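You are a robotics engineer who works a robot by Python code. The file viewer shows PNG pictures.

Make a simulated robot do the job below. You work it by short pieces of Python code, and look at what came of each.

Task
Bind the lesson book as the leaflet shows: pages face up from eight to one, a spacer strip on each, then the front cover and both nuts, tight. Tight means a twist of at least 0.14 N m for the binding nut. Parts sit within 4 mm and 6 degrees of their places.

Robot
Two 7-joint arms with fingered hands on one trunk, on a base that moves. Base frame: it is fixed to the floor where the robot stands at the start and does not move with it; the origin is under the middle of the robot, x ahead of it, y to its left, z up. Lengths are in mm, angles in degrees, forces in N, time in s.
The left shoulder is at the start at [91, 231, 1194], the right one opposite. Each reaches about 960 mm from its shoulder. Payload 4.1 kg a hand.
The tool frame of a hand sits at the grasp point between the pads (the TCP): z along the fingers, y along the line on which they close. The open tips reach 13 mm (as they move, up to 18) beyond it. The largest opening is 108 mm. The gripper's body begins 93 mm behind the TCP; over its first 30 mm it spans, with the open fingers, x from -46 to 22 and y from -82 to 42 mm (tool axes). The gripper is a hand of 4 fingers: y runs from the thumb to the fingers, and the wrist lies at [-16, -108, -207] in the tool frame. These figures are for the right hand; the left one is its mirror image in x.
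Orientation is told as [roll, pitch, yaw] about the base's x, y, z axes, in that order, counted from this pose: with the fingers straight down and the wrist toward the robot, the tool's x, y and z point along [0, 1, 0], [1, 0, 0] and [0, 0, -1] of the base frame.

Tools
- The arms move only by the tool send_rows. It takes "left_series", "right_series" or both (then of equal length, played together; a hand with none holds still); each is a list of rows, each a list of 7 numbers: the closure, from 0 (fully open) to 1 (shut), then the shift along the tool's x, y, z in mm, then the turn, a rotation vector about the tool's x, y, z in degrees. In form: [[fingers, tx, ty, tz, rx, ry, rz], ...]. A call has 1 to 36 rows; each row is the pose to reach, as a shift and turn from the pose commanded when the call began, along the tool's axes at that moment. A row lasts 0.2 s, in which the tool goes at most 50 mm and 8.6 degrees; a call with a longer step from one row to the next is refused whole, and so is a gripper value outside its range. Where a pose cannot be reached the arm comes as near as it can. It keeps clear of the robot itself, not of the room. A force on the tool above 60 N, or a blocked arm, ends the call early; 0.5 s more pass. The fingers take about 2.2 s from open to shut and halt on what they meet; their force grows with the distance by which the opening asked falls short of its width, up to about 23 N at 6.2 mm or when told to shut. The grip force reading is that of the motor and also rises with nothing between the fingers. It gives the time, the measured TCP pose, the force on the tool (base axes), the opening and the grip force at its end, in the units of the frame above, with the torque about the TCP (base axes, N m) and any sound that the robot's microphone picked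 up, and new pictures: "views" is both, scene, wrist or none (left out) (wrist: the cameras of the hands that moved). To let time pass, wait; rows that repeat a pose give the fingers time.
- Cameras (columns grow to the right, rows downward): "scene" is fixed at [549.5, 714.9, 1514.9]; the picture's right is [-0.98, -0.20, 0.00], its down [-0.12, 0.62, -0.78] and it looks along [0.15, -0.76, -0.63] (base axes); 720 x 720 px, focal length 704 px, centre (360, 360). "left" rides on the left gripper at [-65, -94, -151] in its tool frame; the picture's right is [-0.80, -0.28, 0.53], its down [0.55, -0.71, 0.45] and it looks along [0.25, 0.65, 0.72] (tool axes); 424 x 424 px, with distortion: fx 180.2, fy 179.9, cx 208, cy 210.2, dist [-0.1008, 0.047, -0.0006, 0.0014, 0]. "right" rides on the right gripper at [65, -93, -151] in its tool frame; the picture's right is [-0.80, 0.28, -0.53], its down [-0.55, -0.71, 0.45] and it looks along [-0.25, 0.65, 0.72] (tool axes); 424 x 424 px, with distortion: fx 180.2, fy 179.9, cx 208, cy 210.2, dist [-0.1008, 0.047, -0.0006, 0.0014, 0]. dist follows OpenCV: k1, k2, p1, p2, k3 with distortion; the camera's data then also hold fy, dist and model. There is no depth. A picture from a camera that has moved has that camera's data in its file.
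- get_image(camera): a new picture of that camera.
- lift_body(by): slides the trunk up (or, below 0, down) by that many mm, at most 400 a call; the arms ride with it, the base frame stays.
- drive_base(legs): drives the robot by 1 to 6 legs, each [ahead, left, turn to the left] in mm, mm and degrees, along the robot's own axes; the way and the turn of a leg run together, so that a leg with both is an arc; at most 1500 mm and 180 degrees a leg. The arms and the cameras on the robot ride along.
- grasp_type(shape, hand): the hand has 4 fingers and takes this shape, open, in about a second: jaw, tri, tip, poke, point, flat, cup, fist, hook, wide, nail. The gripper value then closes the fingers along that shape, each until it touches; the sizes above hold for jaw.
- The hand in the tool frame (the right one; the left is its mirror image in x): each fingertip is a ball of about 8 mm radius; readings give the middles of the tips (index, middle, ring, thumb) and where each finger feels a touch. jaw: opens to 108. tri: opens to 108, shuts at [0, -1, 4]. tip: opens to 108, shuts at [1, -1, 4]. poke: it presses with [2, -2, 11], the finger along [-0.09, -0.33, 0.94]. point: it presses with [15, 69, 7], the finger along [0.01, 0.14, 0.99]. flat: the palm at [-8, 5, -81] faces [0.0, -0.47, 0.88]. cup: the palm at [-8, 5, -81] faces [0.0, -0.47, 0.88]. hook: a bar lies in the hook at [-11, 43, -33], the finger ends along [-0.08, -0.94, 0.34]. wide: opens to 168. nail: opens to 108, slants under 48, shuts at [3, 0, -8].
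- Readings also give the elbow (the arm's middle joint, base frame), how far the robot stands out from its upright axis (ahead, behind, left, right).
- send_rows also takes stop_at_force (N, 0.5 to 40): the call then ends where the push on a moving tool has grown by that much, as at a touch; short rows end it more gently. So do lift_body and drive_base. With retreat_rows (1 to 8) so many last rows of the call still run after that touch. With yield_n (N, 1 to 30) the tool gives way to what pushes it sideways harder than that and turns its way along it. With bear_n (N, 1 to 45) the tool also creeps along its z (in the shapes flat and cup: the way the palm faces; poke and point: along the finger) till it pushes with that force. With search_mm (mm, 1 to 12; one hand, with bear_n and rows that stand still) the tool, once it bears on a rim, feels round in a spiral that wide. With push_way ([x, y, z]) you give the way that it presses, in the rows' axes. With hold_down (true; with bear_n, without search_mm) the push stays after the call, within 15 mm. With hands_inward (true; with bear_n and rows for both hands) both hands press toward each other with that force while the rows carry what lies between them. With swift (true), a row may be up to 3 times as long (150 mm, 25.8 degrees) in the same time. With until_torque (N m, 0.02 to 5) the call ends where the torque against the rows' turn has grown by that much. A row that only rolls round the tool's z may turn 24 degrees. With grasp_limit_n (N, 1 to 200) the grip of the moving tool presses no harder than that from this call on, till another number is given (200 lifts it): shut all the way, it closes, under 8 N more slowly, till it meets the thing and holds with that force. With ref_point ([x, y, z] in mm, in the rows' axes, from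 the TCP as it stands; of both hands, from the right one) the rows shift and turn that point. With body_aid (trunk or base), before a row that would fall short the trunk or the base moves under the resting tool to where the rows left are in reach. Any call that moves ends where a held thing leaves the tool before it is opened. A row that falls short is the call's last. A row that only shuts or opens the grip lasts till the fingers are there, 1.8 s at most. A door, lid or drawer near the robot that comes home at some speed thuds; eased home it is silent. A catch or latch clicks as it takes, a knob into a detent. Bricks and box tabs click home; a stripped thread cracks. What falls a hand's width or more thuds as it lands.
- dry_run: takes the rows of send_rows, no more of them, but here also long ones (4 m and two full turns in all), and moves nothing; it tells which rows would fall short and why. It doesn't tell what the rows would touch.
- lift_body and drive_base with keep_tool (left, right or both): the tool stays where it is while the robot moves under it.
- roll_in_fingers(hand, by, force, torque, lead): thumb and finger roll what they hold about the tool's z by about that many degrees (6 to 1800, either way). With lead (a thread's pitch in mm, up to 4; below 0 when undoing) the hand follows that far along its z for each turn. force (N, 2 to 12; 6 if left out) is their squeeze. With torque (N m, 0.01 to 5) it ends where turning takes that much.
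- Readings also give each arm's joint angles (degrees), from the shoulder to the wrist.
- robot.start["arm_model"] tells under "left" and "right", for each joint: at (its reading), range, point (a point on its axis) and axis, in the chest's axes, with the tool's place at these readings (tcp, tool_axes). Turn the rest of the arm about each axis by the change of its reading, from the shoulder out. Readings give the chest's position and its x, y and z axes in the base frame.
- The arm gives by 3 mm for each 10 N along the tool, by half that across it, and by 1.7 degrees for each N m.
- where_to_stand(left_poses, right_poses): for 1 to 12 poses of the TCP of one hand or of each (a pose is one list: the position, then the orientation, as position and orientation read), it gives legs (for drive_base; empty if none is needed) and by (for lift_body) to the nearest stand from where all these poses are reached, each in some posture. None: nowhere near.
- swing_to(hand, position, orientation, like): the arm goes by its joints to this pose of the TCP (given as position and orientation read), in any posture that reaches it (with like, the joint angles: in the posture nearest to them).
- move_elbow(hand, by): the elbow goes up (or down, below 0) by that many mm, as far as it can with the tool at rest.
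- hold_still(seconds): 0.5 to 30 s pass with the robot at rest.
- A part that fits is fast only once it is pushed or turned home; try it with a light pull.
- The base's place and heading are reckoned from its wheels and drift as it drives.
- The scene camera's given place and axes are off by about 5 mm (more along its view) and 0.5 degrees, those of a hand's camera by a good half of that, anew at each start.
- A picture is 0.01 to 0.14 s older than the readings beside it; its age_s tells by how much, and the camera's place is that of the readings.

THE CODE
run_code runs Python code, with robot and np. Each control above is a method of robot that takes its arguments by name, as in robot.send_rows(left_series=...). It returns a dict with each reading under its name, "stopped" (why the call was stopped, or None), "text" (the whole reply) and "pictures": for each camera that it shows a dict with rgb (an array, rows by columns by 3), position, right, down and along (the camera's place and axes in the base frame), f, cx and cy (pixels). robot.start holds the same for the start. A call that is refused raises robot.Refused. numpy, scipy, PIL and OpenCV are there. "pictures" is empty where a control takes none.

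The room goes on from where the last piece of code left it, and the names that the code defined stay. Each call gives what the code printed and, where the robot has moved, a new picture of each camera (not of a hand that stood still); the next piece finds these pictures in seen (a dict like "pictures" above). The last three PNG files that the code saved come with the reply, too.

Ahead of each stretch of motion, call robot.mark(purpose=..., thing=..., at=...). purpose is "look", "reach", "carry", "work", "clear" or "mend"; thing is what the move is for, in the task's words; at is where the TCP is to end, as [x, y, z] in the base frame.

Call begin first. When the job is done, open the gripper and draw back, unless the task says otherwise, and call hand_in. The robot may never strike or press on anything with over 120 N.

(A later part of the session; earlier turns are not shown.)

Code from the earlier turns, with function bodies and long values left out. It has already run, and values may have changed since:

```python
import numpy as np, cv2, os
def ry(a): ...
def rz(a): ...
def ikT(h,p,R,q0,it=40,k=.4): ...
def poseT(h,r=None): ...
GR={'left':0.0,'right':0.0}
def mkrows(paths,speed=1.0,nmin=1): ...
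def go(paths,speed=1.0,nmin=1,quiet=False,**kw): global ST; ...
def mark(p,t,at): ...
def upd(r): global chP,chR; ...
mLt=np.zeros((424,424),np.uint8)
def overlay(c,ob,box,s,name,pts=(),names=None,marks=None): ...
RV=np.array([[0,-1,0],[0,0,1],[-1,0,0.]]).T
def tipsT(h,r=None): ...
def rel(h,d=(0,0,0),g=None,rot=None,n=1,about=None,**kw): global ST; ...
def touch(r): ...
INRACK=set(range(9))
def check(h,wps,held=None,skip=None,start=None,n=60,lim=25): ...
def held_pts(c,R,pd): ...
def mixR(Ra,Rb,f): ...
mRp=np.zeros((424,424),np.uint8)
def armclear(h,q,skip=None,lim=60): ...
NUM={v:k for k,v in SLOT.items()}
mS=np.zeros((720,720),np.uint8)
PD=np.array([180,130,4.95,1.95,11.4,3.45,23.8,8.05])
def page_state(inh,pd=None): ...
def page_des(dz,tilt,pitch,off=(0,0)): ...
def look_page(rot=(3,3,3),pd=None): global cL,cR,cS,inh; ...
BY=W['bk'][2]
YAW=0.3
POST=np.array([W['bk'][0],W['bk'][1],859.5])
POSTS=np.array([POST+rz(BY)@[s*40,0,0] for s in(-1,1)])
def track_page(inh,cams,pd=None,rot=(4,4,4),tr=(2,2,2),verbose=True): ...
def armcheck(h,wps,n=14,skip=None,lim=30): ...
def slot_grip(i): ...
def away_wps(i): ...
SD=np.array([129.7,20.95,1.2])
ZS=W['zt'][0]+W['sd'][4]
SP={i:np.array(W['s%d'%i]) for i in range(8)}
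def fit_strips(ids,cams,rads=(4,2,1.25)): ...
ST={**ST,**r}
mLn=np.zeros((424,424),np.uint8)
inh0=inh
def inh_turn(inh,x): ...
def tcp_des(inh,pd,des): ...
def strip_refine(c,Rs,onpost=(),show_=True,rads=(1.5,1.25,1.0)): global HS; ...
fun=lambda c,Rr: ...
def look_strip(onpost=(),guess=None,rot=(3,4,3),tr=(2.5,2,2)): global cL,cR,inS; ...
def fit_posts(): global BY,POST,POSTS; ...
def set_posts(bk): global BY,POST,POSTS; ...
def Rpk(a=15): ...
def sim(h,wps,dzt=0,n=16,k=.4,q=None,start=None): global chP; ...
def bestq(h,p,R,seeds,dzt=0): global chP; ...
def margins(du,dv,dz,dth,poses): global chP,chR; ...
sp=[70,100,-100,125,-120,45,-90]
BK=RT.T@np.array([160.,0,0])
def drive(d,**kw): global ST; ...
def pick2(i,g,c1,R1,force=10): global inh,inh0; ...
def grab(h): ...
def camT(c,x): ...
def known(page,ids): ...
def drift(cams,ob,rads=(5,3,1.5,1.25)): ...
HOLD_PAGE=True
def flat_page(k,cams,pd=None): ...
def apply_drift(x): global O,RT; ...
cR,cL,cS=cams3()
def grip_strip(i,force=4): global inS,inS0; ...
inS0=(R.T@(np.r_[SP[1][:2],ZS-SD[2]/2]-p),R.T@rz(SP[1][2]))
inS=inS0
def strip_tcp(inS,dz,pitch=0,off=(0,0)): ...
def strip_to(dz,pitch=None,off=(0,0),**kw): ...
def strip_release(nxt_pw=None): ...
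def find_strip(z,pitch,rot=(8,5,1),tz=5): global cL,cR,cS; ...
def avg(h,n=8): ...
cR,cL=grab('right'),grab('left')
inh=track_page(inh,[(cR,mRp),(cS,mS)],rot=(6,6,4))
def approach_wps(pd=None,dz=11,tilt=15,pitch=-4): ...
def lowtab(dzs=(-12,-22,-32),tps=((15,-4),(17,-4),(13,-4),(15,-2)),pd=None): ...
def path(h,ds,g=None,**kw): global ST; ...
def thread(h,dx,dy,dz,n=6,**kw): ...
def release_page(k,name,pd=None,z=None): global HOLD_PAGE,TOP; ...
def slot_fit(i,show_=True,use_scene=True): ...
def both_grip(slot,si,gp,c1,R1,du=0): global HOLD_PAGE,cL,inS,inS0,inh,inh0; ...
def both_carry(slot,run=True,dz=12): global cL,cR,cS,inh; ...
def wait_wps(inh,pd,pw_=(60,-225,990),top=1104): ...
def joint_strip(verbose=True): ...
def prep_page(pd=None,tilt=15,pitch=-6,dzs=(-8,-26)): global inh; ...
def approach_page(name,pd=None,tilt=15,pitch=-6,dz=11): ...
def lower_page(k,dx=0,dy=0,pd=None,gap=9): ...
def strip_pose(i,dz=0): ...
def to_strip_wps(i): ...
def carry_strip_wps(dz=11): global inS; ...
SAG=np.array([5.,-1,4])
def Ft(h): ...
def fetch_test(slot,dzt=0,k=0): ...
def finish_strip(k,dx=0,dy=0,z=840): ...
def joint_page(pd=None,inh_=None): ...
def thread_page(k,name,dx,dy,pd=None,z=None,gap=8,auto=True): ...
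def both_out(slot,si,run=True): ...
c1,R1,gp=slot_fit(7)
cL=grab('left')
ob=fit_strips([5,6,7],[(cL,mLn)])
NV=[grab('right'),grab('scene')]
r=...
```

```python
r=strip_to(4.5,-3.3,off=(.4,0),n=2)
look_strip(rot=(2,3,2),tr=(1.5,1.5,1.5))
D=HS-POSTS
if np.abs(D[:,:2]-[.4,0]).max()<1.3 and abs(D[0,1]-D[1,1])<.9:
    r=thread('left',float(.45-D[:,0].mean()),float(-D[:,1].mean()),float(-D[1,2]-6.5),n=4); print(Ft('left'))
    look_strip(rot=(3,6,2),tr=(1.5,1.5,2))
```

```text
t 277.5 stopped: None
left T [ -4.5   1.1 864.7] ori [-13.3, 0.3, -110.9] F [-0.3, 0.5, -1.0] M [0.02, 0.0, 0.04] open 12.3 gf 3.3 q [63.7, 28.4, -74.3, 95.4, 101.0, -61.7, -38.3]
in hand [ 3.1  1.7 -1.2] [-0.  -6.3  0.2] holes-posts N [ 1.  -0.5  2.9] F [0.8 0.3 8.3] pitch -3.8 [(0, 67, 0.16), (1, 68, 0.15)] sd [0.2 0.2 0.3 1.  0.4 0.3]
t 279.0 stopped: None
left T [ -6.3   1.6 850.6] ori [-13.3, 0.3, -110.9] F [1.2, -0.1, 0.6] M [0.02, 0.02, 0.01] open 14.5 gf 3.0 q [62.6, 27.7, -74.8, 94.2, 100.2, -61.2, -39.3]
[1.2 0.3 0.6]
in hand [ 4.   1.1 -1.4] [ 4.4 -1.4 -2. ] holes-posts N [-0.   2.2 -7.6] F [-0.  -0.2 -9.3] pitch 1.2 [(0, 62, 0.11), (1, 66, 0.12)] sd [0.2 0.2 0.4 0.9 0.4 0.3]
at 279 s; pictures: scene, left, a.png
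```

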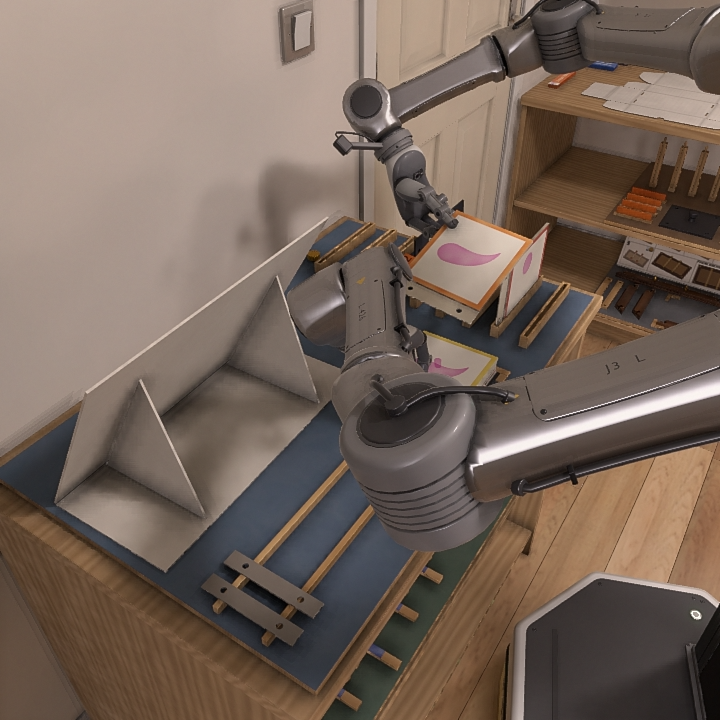

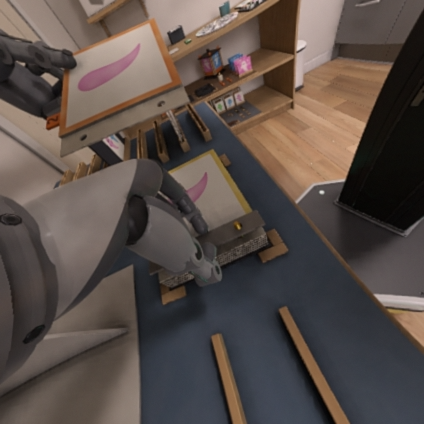

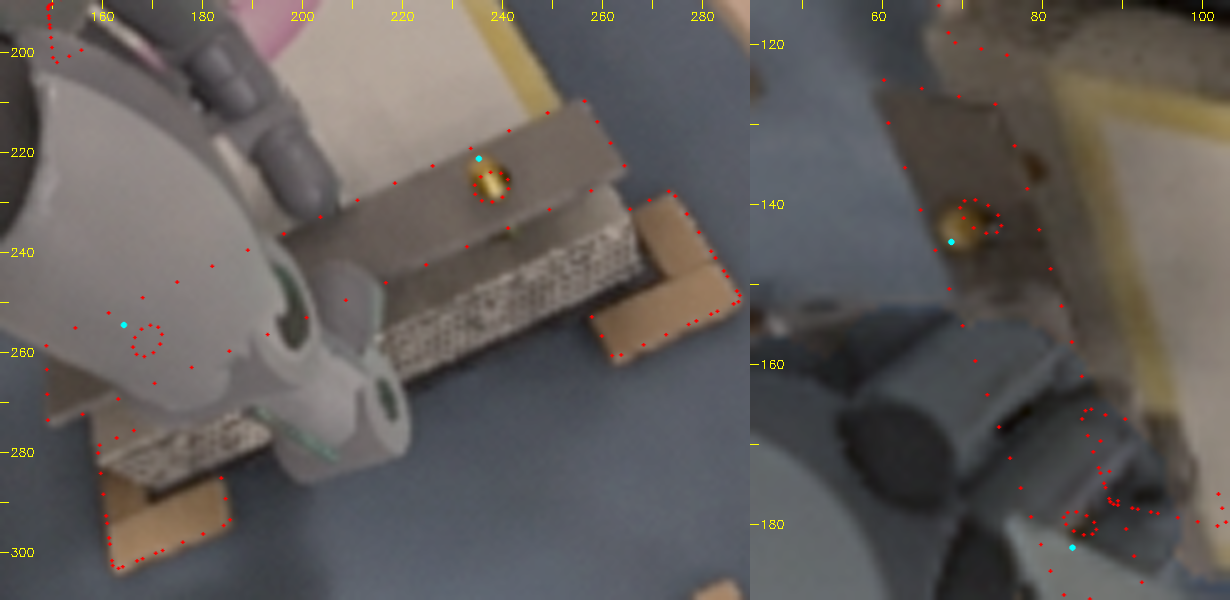

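```python
print(finish_strip(5,.7,-.7,z=841))
```

```text
t 280.1 stopped: None
left T [ -5.3   1.1 840.8] ori [-13.3, 0.3, -110.9] F [0.1, 0.4, -0.1] M [0.01, -0.02, 0.02] open 12.4 gf 2.9 q [62.0, 27.1, -75.1, 93.0, 99.9, -61.1, -40.2]
[-0.1  0.4 -0.1]
in hand [ 3.6  1.7 -1.4] [ 4.5 -6.2 -0.9] holes-posts N [  0.7   0.4 -20.8] F [  0.6  -0.7 -15.6] pitch -3.7 [(0, 66, 0.14), (1, 63, 0.14)] sd [0.2 0.3 0.3 1.1 0.4 0.4]
t 281.6 stopped: None
left T [ -5.3   0.8 840.7] ori [-13.3, 0.3, -110.9] F [-0.7, -0.6, 0.6] M [0.03, -0.02, 0.01] open 30.0 gf 0.0 q [62.0, 27.0, -75.1, 93.0, 99.8, -61.1, -40.2]
t 283.9 stopped: None
left T [ 42.8 128.6 860.4] ori [3.8, 8.4, -90.1] F [-0.3, -0.5, 0.6] M [0.03, 0.01, -0.02] open 30.0 gf 0.0 q [61.1, 42.2, -77.3, 104.8, 74.1, -50.8, -18.6]
strip centre [ -1.7  -0.8 833.9] ends z 832.8 835.0 [(0, 75, 0.17), (1, 75, 0.2)]
True
at 284 s; pictures: scene, left, a.png
```

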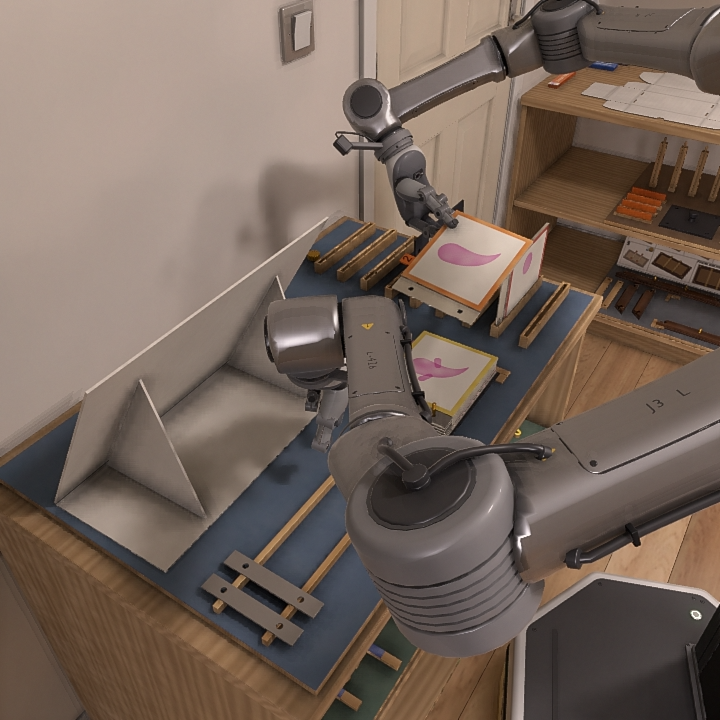

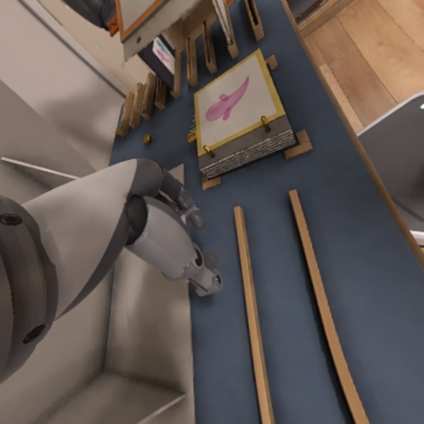

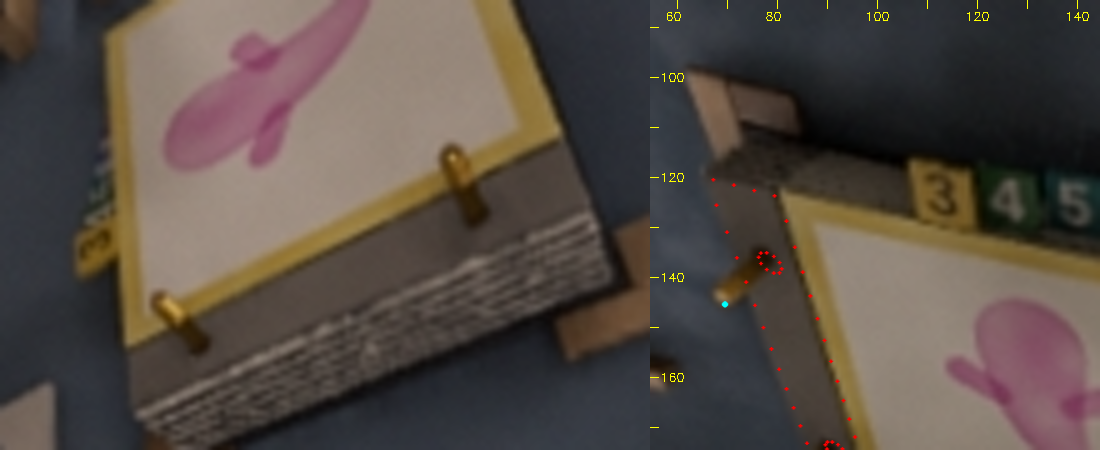

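```python
def prep_page(pd=None,tilt=15,pitch=-6,dzs=(-8,-26)):
    global inh
    pd=PD if pd is None else pd
    bk=fit_posts(); set_posts(np.r_[POST[:2],BY]*.8+bk*.2)
    inh=track_page(inh,[(cR,mRp),(cS,mS),(cL,mLt)],pd=pd,rot=(5,5,4)); page_state(inh,pd)
    w=approach_wps(pd,tilt=tilt,pitch=pitch); check('right',w,held_pts(*inh,pd)); armcheck('right',w)
    lowtab(dzs,((tilt,pitch),),pd)
prep_page(dzs=(-15,),tilt=13,pitch=-3.5); print(POST,BY)
r=approach_page('page 2',dz=9,tilt=13,pitch=-3.5); D,bk=joint_page()
```

```text
posts [-1.84, -1.06, 1.13] [0.22, 0.29, 0.28] was [-2.42, -0.19, 0.32] [(0, 71, 0.15), (1, 63, 0.17)]
turn in hand [ 3.9 -2.6  2. ] grip on page [56.4 52.3  2.1] [(0, 161, 0.15), (1, 118, 0.13), (2, 86, 0.17)]
holes-posts N [ 15.1 -85.4  97.1] F [ 14.7 -88.6 104.3] tilt 15.4 pitch -5.2 yaw -1.4
clear: {('hand', 'pg4'): (14.8, np.float64(0.36), 7), ('held', 'postN'): (9.8, np.float64(1.0), 1), ('held', 'postF'): (13.6, np.float64(1.0), 5)}
arm: {} end q [  56.   48.  -80.   58.  -56.   96. -123.]
-15 13 -3.5 [  54. -132.  878.] [  51.   44.  -71.   54.  -64.   99. -124.] {} {'stack': 13}
[ -2.   -0.5 859.5] 0.945393354895094
t 286.0 stopped: None
right T [  52.8 -132.2  902.6] ori [-73.9, 79.4, -112.2] F [0.0, 0.1, -0.5] M [-0.05, 0.01, 0.01] open 1.0 gf 10.3 q [56.6, 48.6, -81.3, 60.0, -55.3, 95.0, -122.6]
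{}
turn in hand [ 4.1 -2.7  2. ] grip on page [56.9 51.4  2.9] [(0, 131, 0.22), (1, 178, 0.11), (2, 82, 0.09)]
holes-posts N [ 0.3 -0.6  5.7] F [ 0.1 -0.5 11.1] tilt 13.1 pitch -3.9 yaw 1.1
joint: posts [-2.89, -0.31, 1.01] [0.3, 0.39, 0.38] N [ 1.2 -1.   5.7] F [ 1.  -0.9 11.1] [(0, 139, 0.2), (1, 191, 0.11), (2, 79, 0.08)]
at 286 s; pictures: scene, right, a.png
```

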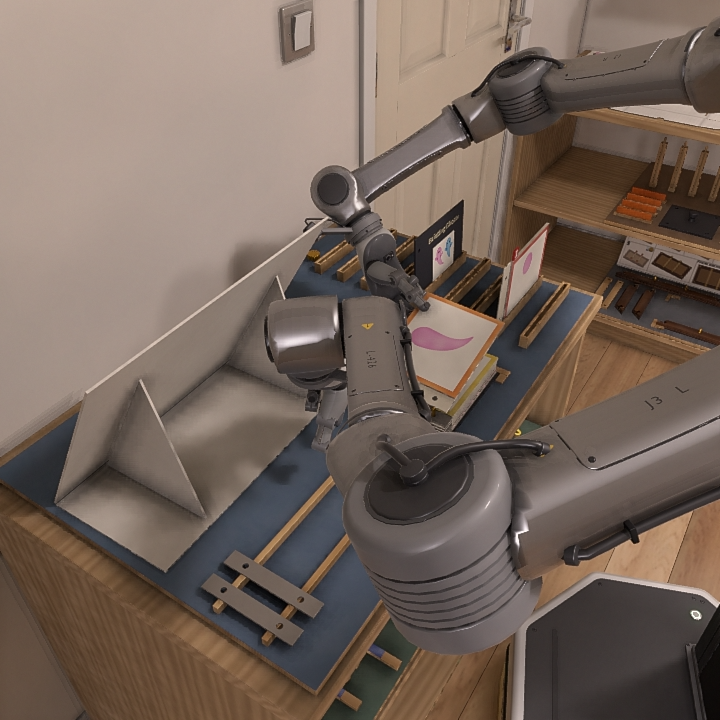

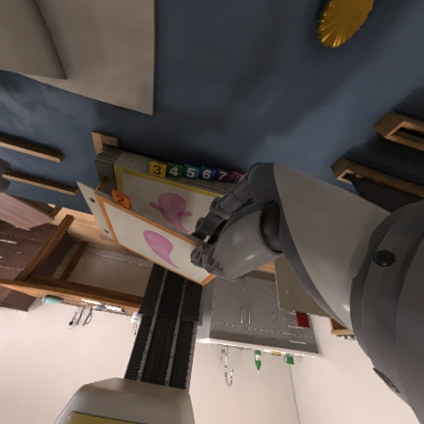

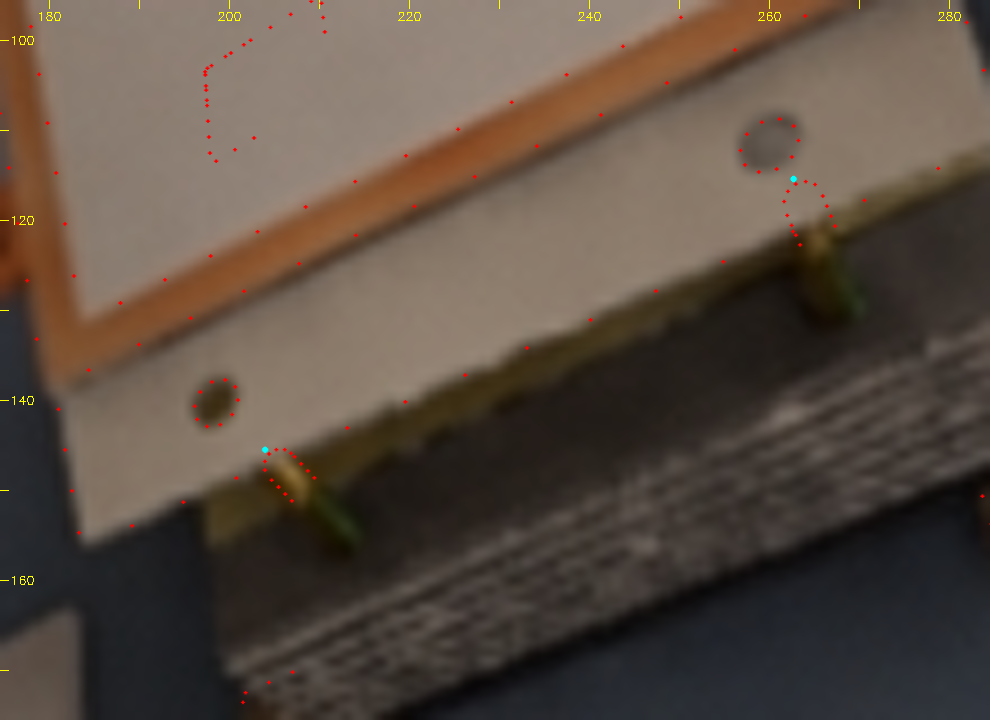

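```python
r=thread_page(6,'page 2',-.1,.7,gap=6.5)
```

```text
holes-posts N [ 0.3 -0.6  5.7] F [ 0.1 -0.5 11.1] tilt 13.1 pitch -3.9 yaw 1.1
t 287.9 stopped: None
right T [  52.2 -130.9  883.8] ori [-73.7, 79.4, -112.1] F [0.2, 0.2, -0.4] M [-0.05, -0.02, -0.02] open 0.4 gf 10.0 q [55.6, 47.0, -81.7, 57.6, -55.9, 94.5, -124.1]
[ 0.1  0.3 -0.4] {}
turn in hand [ 3.1 -3.   1.1] grip on page [55.5 52.1  2.4] [(0, 132, 0.19), (1, 186, 0.09), (2, 82, 0.09)]
holes-posts N [  1.    1.2 -11.7] F [ 0.9 -0.2 -7.4] tilt 13.4 pitch -3.1 yaw -0.1
holes-posts N [  1.    1.2 -11.7] F [ 0.9 -0.2 -7.4] tilt 13.4 pitch -3.1 yaw -0.1
True
holes-posts N [  1.    1.2 -11.7] F [ 0.9 -0.2 -7.4] tilt 13.4 pitch -3.1 yaw -0.1
t 289.0 stopped: None
right T [  51.8 -131.8  878. ] ori [-73.7, 79.4, -112.0] F [0.0, 0.3, -0.1] M [-0.03, -0.03, -0.01] open 0.8 gf 10.1 q [55.2, 46.7, -81.8, 57.2, -56.1, 94.2, -124.5]
{}
turn in hand [ 3.6 -2.8  0.9] grip on page [55.9 52.9  1.6] [(0, 131, 0.18), (1, 183, 0.11), (2, 82, 0.1)]
holes-posts N [  0.3   1.1 -17.3] F [  0.1  -0.4 -12.3] tilt 13.3 pitch -3.6 yaw -0.2
holes-posts N [  0.3   1.1 -17.3] F [  0.1  -0.4 -12.3] tilt 13.3 pitch -3.6 yaw -0.2
clear: {('hand', 'stack'): (13.1, np.float64(0.0), 2), ('hand', 'board'): (16.3, np.float64(0.71), 16)}
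arm: {} end q [  61.   50.  -84.   60.  -68.   84. -120.]
t 291.9 stopped: None
right T [ 108.9 -143.8  867.8] ori [-23.0, 64.3, -62.9] F [0.1, 0.1, -0.6] M [0.02, -0.01, -0.01] open 20.0 gf 0.1 q [60.8, 50.5, -82.8, 61.3, -68.4, 84.7, -119.0]
holes [-41.8  -0.4 837. ] [ 38.1   0.3 836.9] tilt -0.0 pitch 0.1 corners z [np.float64(836.1), np.float64(835.9), np.float64(836.0), np.float64(835.9)] [(0, 190, 0.15), (1, 73, 0.09)]
at 292 s; pictures: scene, right, a.png
```

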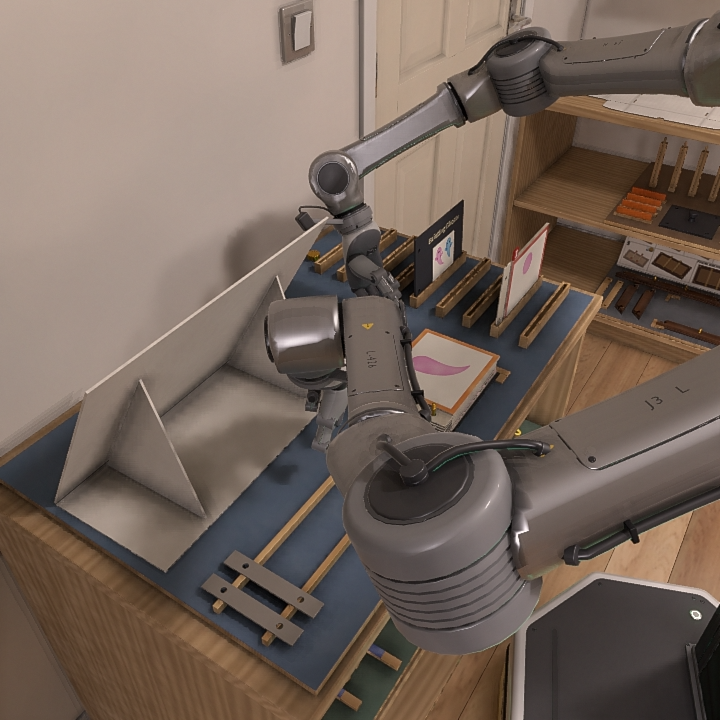

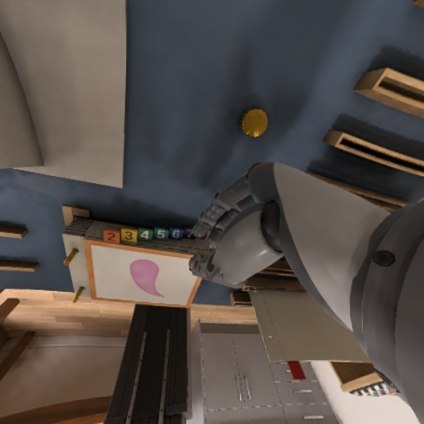

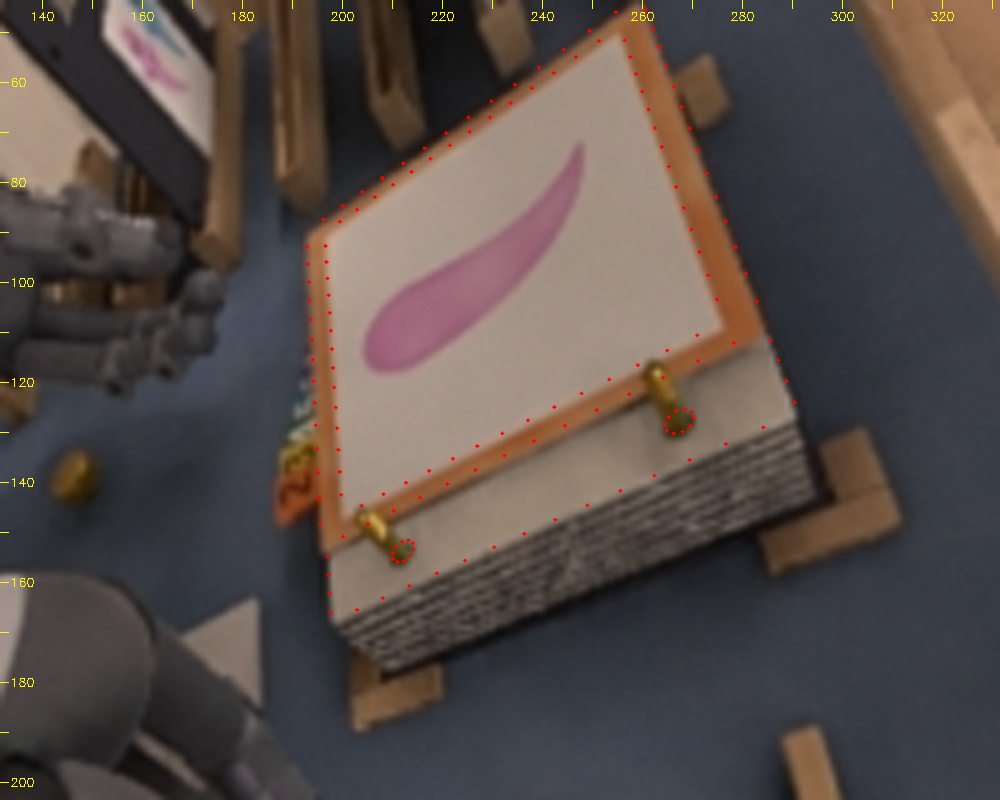

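```python
NV.append(grab('right'))
fetch_test(1)
ps=[('right',slot_grip(1),Rpk(),sp),('right',slot_grip(1)+[0,0,50],Rpk(),sp),('right',slot_grip(1)+[0,44,140],Rpk(),sp),('right',slot_grip(1)+[0,-14,72],Rpk(),sp)]
for d in(60,80,100,120): print(d,margins(*(-BK*d/160)[:2],0,0,ps))
for dz in(-60,-120,-180): print(dz,margins(0,0,dz,0,ps))
```

```text
28 every row is in reach
right fingertips at the last pose, as now bent (base frame): [[613.0, -239.0, 980.0], [600.0, -253.0, 984.0], [639.0, -302.0, 1018.0], [608.0, -240.0, 1017.0]]
[ 133. -154.  909.] [  64.   54.  -82.   63.  -70.   85. -120.] 0.0 30 {}
[ 125. -179.  972.] [  68.   67.  -80.   84.  -76.   78. -113.] 0.0 37 {}
[  88. -238. 1006.] [  67.   84.  -78.  107.  -87.   68. -107.] 0.0 37 {}
[  46. -307. 1015.] [  63.  102.  -78.  126. -100.   54. -104.] 0.0 18 {}
[   2. -387. 1006.] [  55.  120.  -84.  135. -116.   32. -103.] 0.0 9 {}
[ -17. -416.  958.] [  67.  121. -108.  142. -161.   28.  -72.] 0.0 2 {}
[ -17. -409.  969.] [  76.  123. -115.  142. -153.   29.  -81.] 0.0 2 {}
[ -17. -392. 1058.] [  64.  133.  -90.  142. -116.   28. -108.] 0.0 2 {}
[ -12. -354. 1100.] [  64.  128.  -76.  140.  -95.   42. -115.] 0.0 4 {}
[   3. -320. 1096.] [  65.  113.  -71.  130.  -83.   60. -114.] 0.0 14 {}
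[  21. -288. 1089.] [  66.   99.  -71.  117.  -74.   73. -113.] 0.0 27 {}
[  35. -262. 1074.] [  66.   88.  -74.  104.  -66.   82. -114.] 0.0 33 {}
[  48. -239. 1042.] [  63.   77.  -77.   90.  -59.   90. -116.] 0.0 25 {}
[  60. -220. 1000.] [  60.   66.  -81.   74.  -52.   98. -120.] 0.0 17 {}
60 [2, 8, 5, 10]
80 [7, 11, 8, 12]
100 [11, 14, 10, 15]
120 [16, 17, 13, 18]
-60 [2, 3, -3, 5]
-120 [3, 4, 2, 3]
-180 [4, 2, 7, -3]
at 292 s; pictures: scene
```

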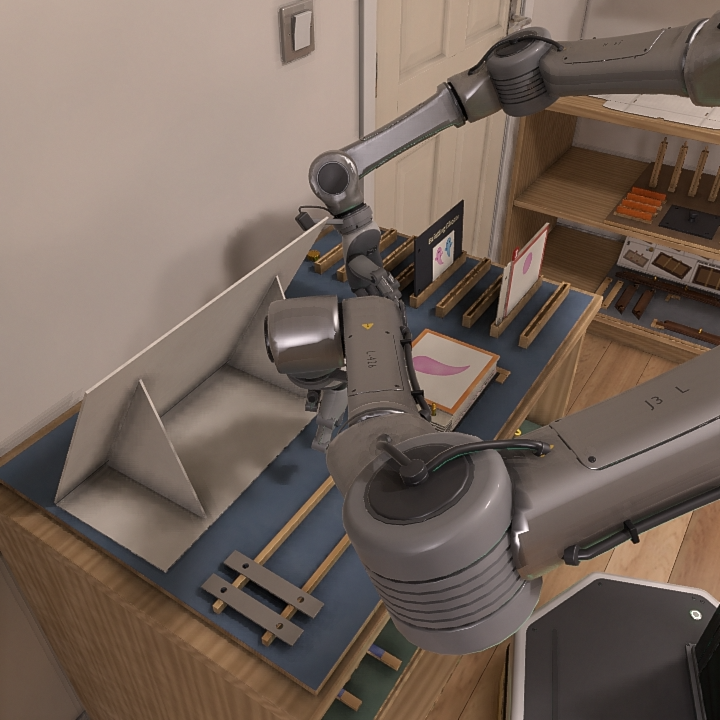

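```python
r=both_out(1,6)
c1,R1,gp=slot_fit(1)
cL=grab('left'); ob=fit_strips([6,7],[(cL,mLn)]); overlay(cL,ob,(140,190,310,330),5,'a.png',pts=tipsT('left')[[0,3]])
t_=gp+[2.5,-.6,2]
rows=mkrows({'right':[(t_,Rpk(),GR['right']),(t_+[0,0,60],Rpk(),GR['right']),(t_+[2,40,130],Rpk(),GR['right'])]},.3); print(robot.dry_run(**rows)['text'][:300])
```

```text
clear: {('hand', 'pg1'): (-7.6, np.float64(1.0), 1)}
arm: {} end q [  70.  118. -115.  142. -164.   31.  -67.]
clear: {('hand', 'table'): (12.1, np.float64(1.0), 1)}
arm: {} end q [ 58.  47. -69.  72. 116. -77. -80.]
every row is in reach
left fingertips at the last pose, as n
t 296.3 stopped: None
right T [ -17.3 -412.1  941.5] ori [15.1, -0.1, -21.3] F [-0.6, 0.3, 0.0] M [0.0, -0.04, 0.0] open 27.1 gf 0.1 q [81.8, 120.0, -125.0, 141.6, -164.5, 31.2, -72.3]
left T [-17.2 321.  829.6] ori [-11.1, 0.1, -110.0] F [0.5, -0.4, 0.7] M [0.0, 0.03, 0.01] open 25.4 gf 0.0 q [57.5, 47.0, -67.6, 72.4, 115.2, -77.8, -80.0]
centre [ -13.  -351.4  867.1] grip point [ -16.1 -407.2  916.8] [(0, 106, 0.36)]
{6: array([-12. , 324.6,   0.5]), 7: array([-12.4, 362.7,   0.3])} [(0, 48, 0.11)]
right hand would fall short: row 2 (row 2: joint 3, 5 at its end (1 is at the shoulder); short by 4.0 mm and 0.0 degrees; another posture of the arm reaches the last pose; with body_aid the robot looks for a place from which the rows are in reach)
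right fingertips at the last pose, as now bent (base
at 296 s; pictures: scene, right, left, b.png, a.png
```

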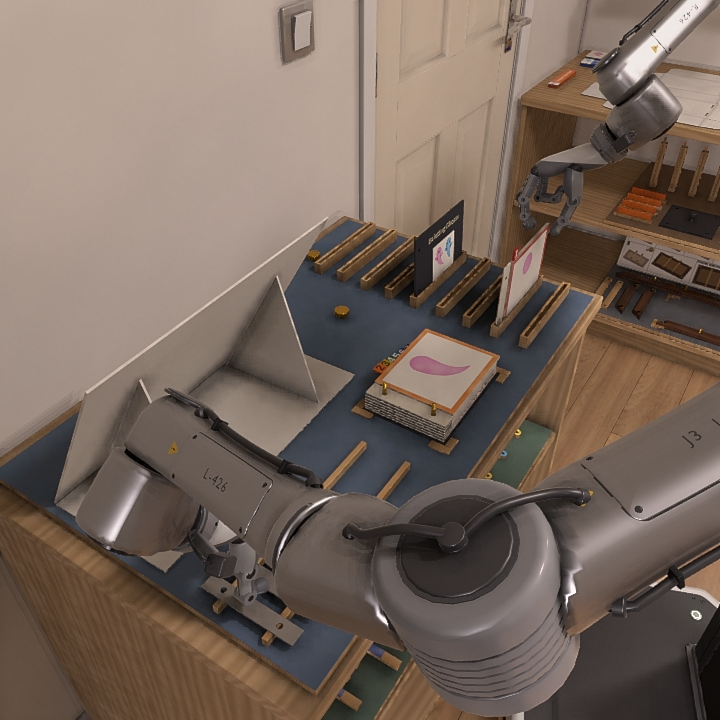

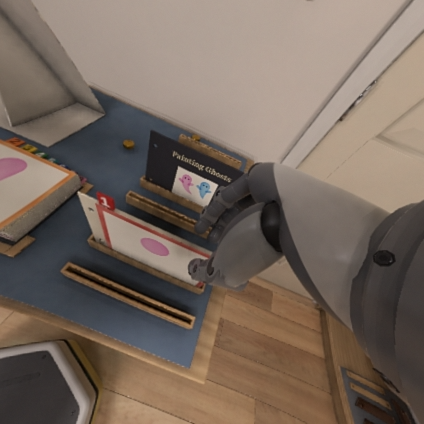

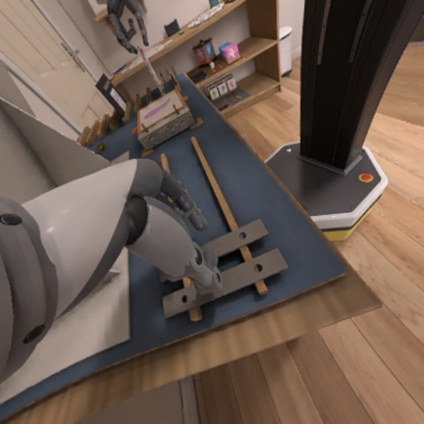

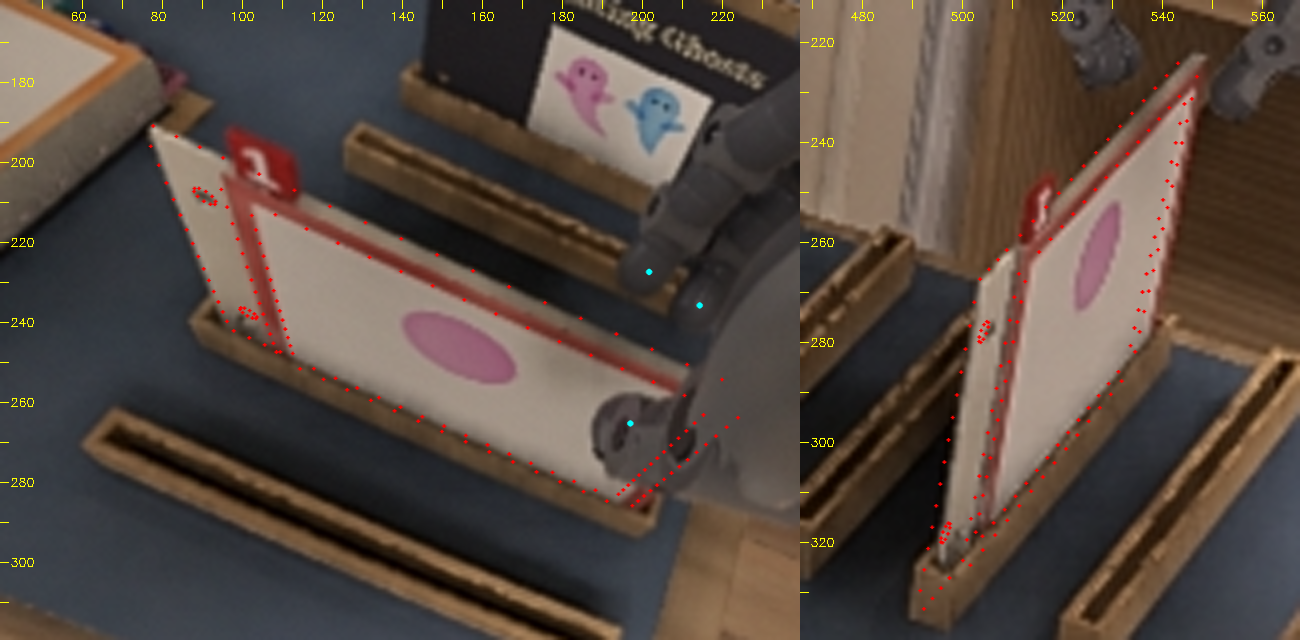

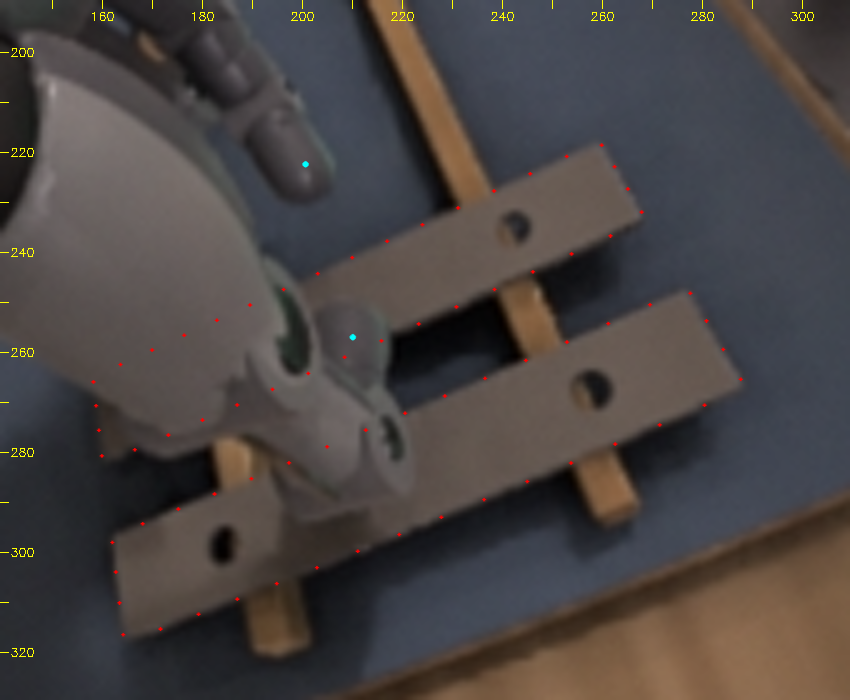

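```python
for pit in(0,2,4):
  for a in(12,15,18):
    R=ry(pit)@Rpk(a); t_=gp+[1.5+pit*.6,-.6,3]
    rows=mkrows({'right':[(t_,R,GR['right'])]},.22); tx=robot.dry_run(**rows)['text'][:110]
    q,e,mg=ikT('right',t_,R,np.array(ST['right_joint angles']),it=30,k=.3)
    print(pit,a,tx.split('\n')[0],q.round(),round(e,1))
```

```text
0 12 right hand would fall short: row 3, 4 (row 3: joint 3, 5 at its end (1 is at the shoulder); short by 4.0 mm an [  76.  112. -122.  142. -164.   38.  -64.] 42.8
0 15 right hand would fall short: row 3, 4 (row 3: joint 3, 5 at its end (1 is at the shoulder); short by 4.0 mm an [  90.  114. -137.  140. -164.   34.  -63.] 51.0
0 18 right hand would fall short: row 3, 4 (row 3: joint 3, 5 at its end (1 is at the shoulder); short by 4.0 mm an [ 105.  120. -147.  137. -164.   28.  -72.] 32.0
2 12 every row is in reach [  75.  112. -120.  140. -164.   36.  -68.] 10.8
2 15 every row is in reach [  81.  113. -127.  139. -164.   32.  -66.] 23.3
2 18 every row is in reach [  95.  116. -141.  137. -164.   28.  -67.] 22.1
4 12 every row is in reach [  74.  112. -118.  138. -160.   34.  -72.] 0.0
4 15 every row is in reach [  75.  113. -120.  137. -162.   30.  -70.] 0.0
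4 18 every row is in reach [  78.  114. -124.  136. -164.   26.  -67.] 3.5
at 296 s; pictures: scene
```

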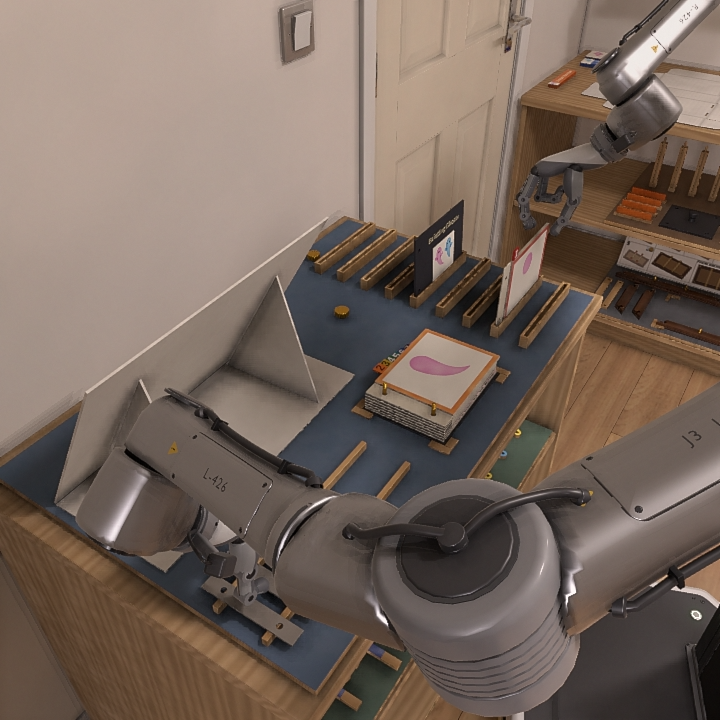

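```python
def both_grip(slot,si,gp,c1,R1,du=0,Rg=None,force=10):
    global inh,inh0,inS,inS0,cL,HOLD_PAGE
    tgt=gp+[1.5+du,-.6,1.0]; t,Rt=strip_pose(si); Rg=Rpk() if Rg is None else Rg
    mark('reach','page %s'%NUM[slot] if slot!=4 else 'front cover',tgt)
    pl,_=poseT('left')
    r=go({'right':[(tgt,Rg,GR['right'])],'left':[(t+[0,0,(pl[2]-t[2])*.5],Rt,GR['left']),(t,Rt,GR['left'])]},speed=.22,stop_at_force=5); touch(r)
    if r['stopped']: return r
    r=rel('right',g=1.0,hold=3,grasp_limit_n=force); print(r.get('right_touch'))
    p,R=poseT('right'); pd=PD if slot!=4 else PDC; Rp=rz(YAW)@RV; c=p+R@[0,-1.7,3.3]; c=np.array([c[0]+pd[2]/2,c1[1],c1[2]]); inh=(R.T@(c-p),R.T@Rp); inh0=inh; INRACK.discard(slot); HOLD_PAGE=True
    mark('reach','spacer strip',t)
    r=rel('left',g=1.0,hold=2,grasp_limit_n=4); print(r.get('left_touch'),r['left_fingertips'])
    cL=grab('left'); SP[si]=SP[si]+[0,-2.5,0]; ob=fit_strips([si],[(cL,mLn)],rads=(2,1.5,1.25))
    p,R=poseT('left'); inS0=(R.T@(np.r_[SP[si][:2],ZS-SD[2]/2]-p),R.T@rz(SP[si][2])); inS=inS0; print(inS0[0])
    overlay(cL,ob,(140,190,310,330),5,'a.png',pts=tipsT('left')[[0,3]])
    return r
r=both_grip(1,6,gp+[0,0,1.8],c1,R1,du=1.5,Rg=ry(4)@Rpk(14))
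def wait_wps(inh,pd,pw_=(60,-225,990),top=None):
    p,R=poseT('right'); _,Rh=tcp_des(inh_turn(inh,SAG),pd,page_des(10,14,-6)); pw_=np.array(pw_,float)
    return [(p+[0,0,40],R,1.),(p+[2,8,88],mixR(R,Rh,.04),1.),(np.array([p[0]+(pw_[0]-p[0])*.5,-320,1046]),mixR(R,Rh,.45),1.),(pw_,Rh,1.)]
SAG=np.array([8.,-1.5,4])
if not r['stopped']: both_carry(1,run=False,dz=10)
```

```text
t 297.9 stopped: None
right T [ -14.5 -407.6  919.3] ori [13.9, 3.9, -21.4] F [-0.3, 0.3, 0.4] M [0.0, -0.01, -0.01] open 27.1 gf 0.0 q [81.0, 113.6, -125.5, 138.5, -161.9, 32.4, -70.8]
left T [-15.9 321.9 813.6] ori [-11.2, 0.4, -109.5] F [-0.4, 0.0, 2.2] M [0.02, 0.0, -0.02] open 25.8 gf 0.0 q [56.6, 45.4, -67.6, 69.8, 114.4, -77.4, -81.2]
   left_touch [None, None, None, [1.9, -29.1, -3.3]]
t 299.9 stopped: None
right T [ -14.3 -407.6  919.3] ori [13.9, 3.9, -21.4] F [0.3, 0.1, 0.7] M [-0.01, -0.03, 0.0] open 1.8 gf 10.4 q [81.0, 113.6, -125.5, 138.5, -161.9, 32.4, -70.8]
[[9.6, 1.5, 3.8], [-8.4, 0.9, 5.4], None, [0.8, -4.4, 3.1]]
t 301.4 stopped: None
left T [-15.2 320.9 814.1] ori [-11.2, 0.3, -109.5] F [-0.7, 0.6, 0.6] M [0.02, 0.02, -0.05] open 16.3 gf 3.9 q [56.6, 45.2, -67.5, 69.5, 114.4, -77.5, -81.3]
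[[-0.2, 10.4, -2.6], None, None, [0.7, -11.5, -1.6]] [[-1.6, 14.2, -8.0], [9.4, -3.5, -59.4], [27.0, -7.4, -66.5], [-1.0, -15.9, -8.9]]
{6: array([-13. , 322.4,   0.9])} [(0, 18, 0.11)]
[ 2.1 -1.5 -1.4]
clear: {('held', 'table'): (-1.9, np.float64(0.0), 0), ('hand', 'pg4'): (18.9, np.float64(1.0), 6)}
clear: {('held', 'table'): (-41.2, np.float64(0.0), 0), ('hand', 'pg4'): (18.9, np.float64(1.0), 6)}
arm: {} end q [  69.   64. -102.   70.  -38.   97. -128.]
arm: {} end q [ 65.  29. -76.  96. 101. -59. -36.]
24 every row is in reach
left fingertips at the last pose, as now bent (base frame): [[627.0, -31.0, 876.0], [653.0, -21.0, 923.0], [672.0, -24.0, 926.0], [638.0, -3.0, 877.0]]
right fingertips at the la
at 301 s; pictures: scene, right, left, a.png
```

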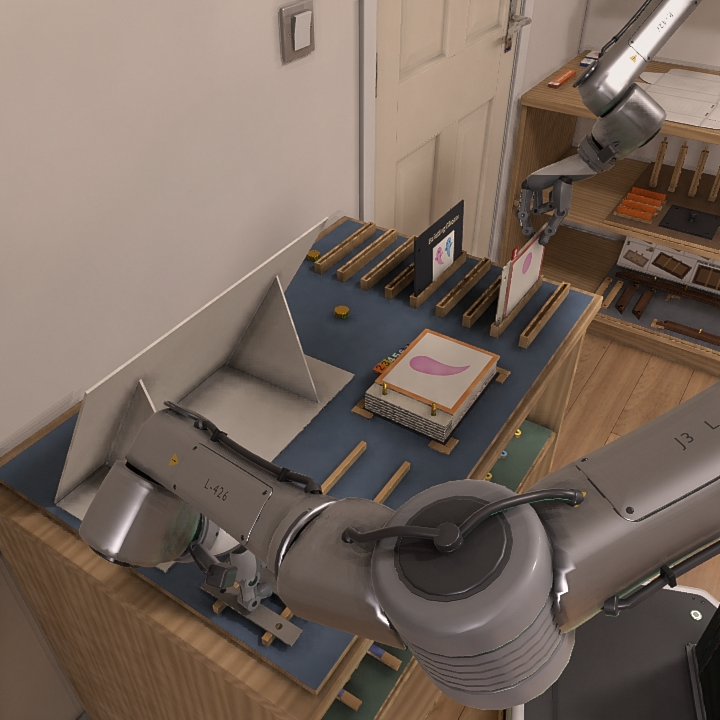

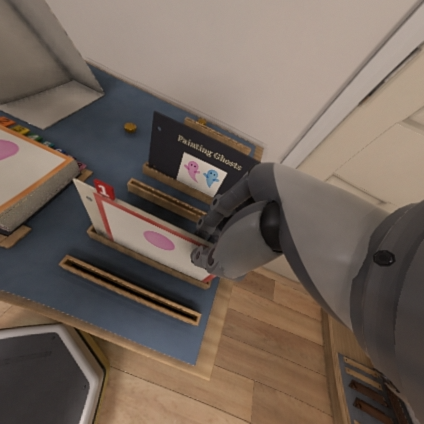

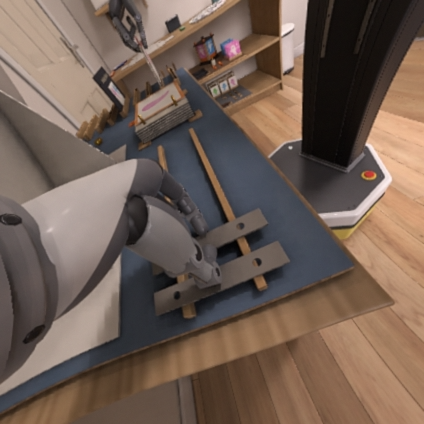

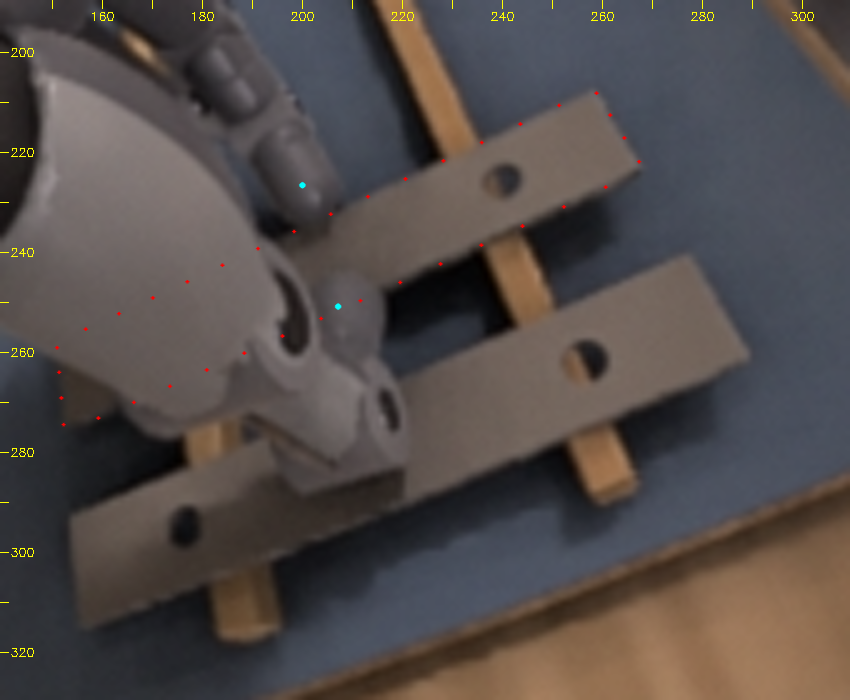

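```python
SAG=np.array([2.,-1.5,4])
r=both_carry(1,dz=10.5)
```

```text
clear: {('held', 'table'): (-1.9, np.float64(0.0), 0)}
clear: {('held', 'table'): (-41.2, np.float64(0.0), 0)}
arm: {} end q [  71.   66. -101.   73.  -42.   93. -127.]
arm: {} end q [ 65.  29. -76.  96. 101. -59. -36.]
23 every row is in reach
left fingertips at the last pose, as now bent (base frame): [[627.0, -31.0, 876.0], [653.0, -21.0, 924.0], [672.0, -24.0, 927.0], [638.0, -3.0, 877.0]]
right fingertips at the la
t 306.7 stopped: None
right T [  60.  -221.1  999. ] ori [-70.8, 77.9, -110.8] F [-0.1, 0.8, -0.3] M [-0.01, -0.03, 0.01] open 2.4 gf 10.0 q [70.3, 66.6, -99.7, 75.1, -42.9, 92.7, -125.9]
left T [ -5.4   0.4 868.4] ori [-12.4, 0.6, -108.3] F [0.4, -0.7, -0.1] M [-0.01, -0.02, 0.0] open 13.7 gf 3.2 q [65.3, 30.0, -76.9, 97.8, 100.3, -57.4, -34.9]
[[0.9, 11.3, -0.8], None, None, [2.4, -9.9, -2.6]] [[9.7, 2.3, 4.8], [-9.1, -0.2, 3.8], None, [-0.1, -5.5, 1.7]]
turn in hand [ 1.9 -8.6  5.4] grip on page [53.6 50.4  1.8] [(0, 157, 0.21), (1, 118, 0.12)]
holes-posts N [  8.9 -99.4  84.4] F [  8.5 -97.8  91.7] tilt 21.1 pitch -5.2 yaw 2.1
in hand [ 1.2  0.7 -0.5] [  1.1 -11.1  -1.8] holes-posts N [-1.5  0.9  2.3] F [-2.7 -0.3 15.9] pitch -9.8 [(0, 66, 0.16), (1, 64, 0.14)] sd [0.2 0.2 0.3 1.  0.4 0.3]
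at 307 s; pictures: scene, right, left, a.png
```

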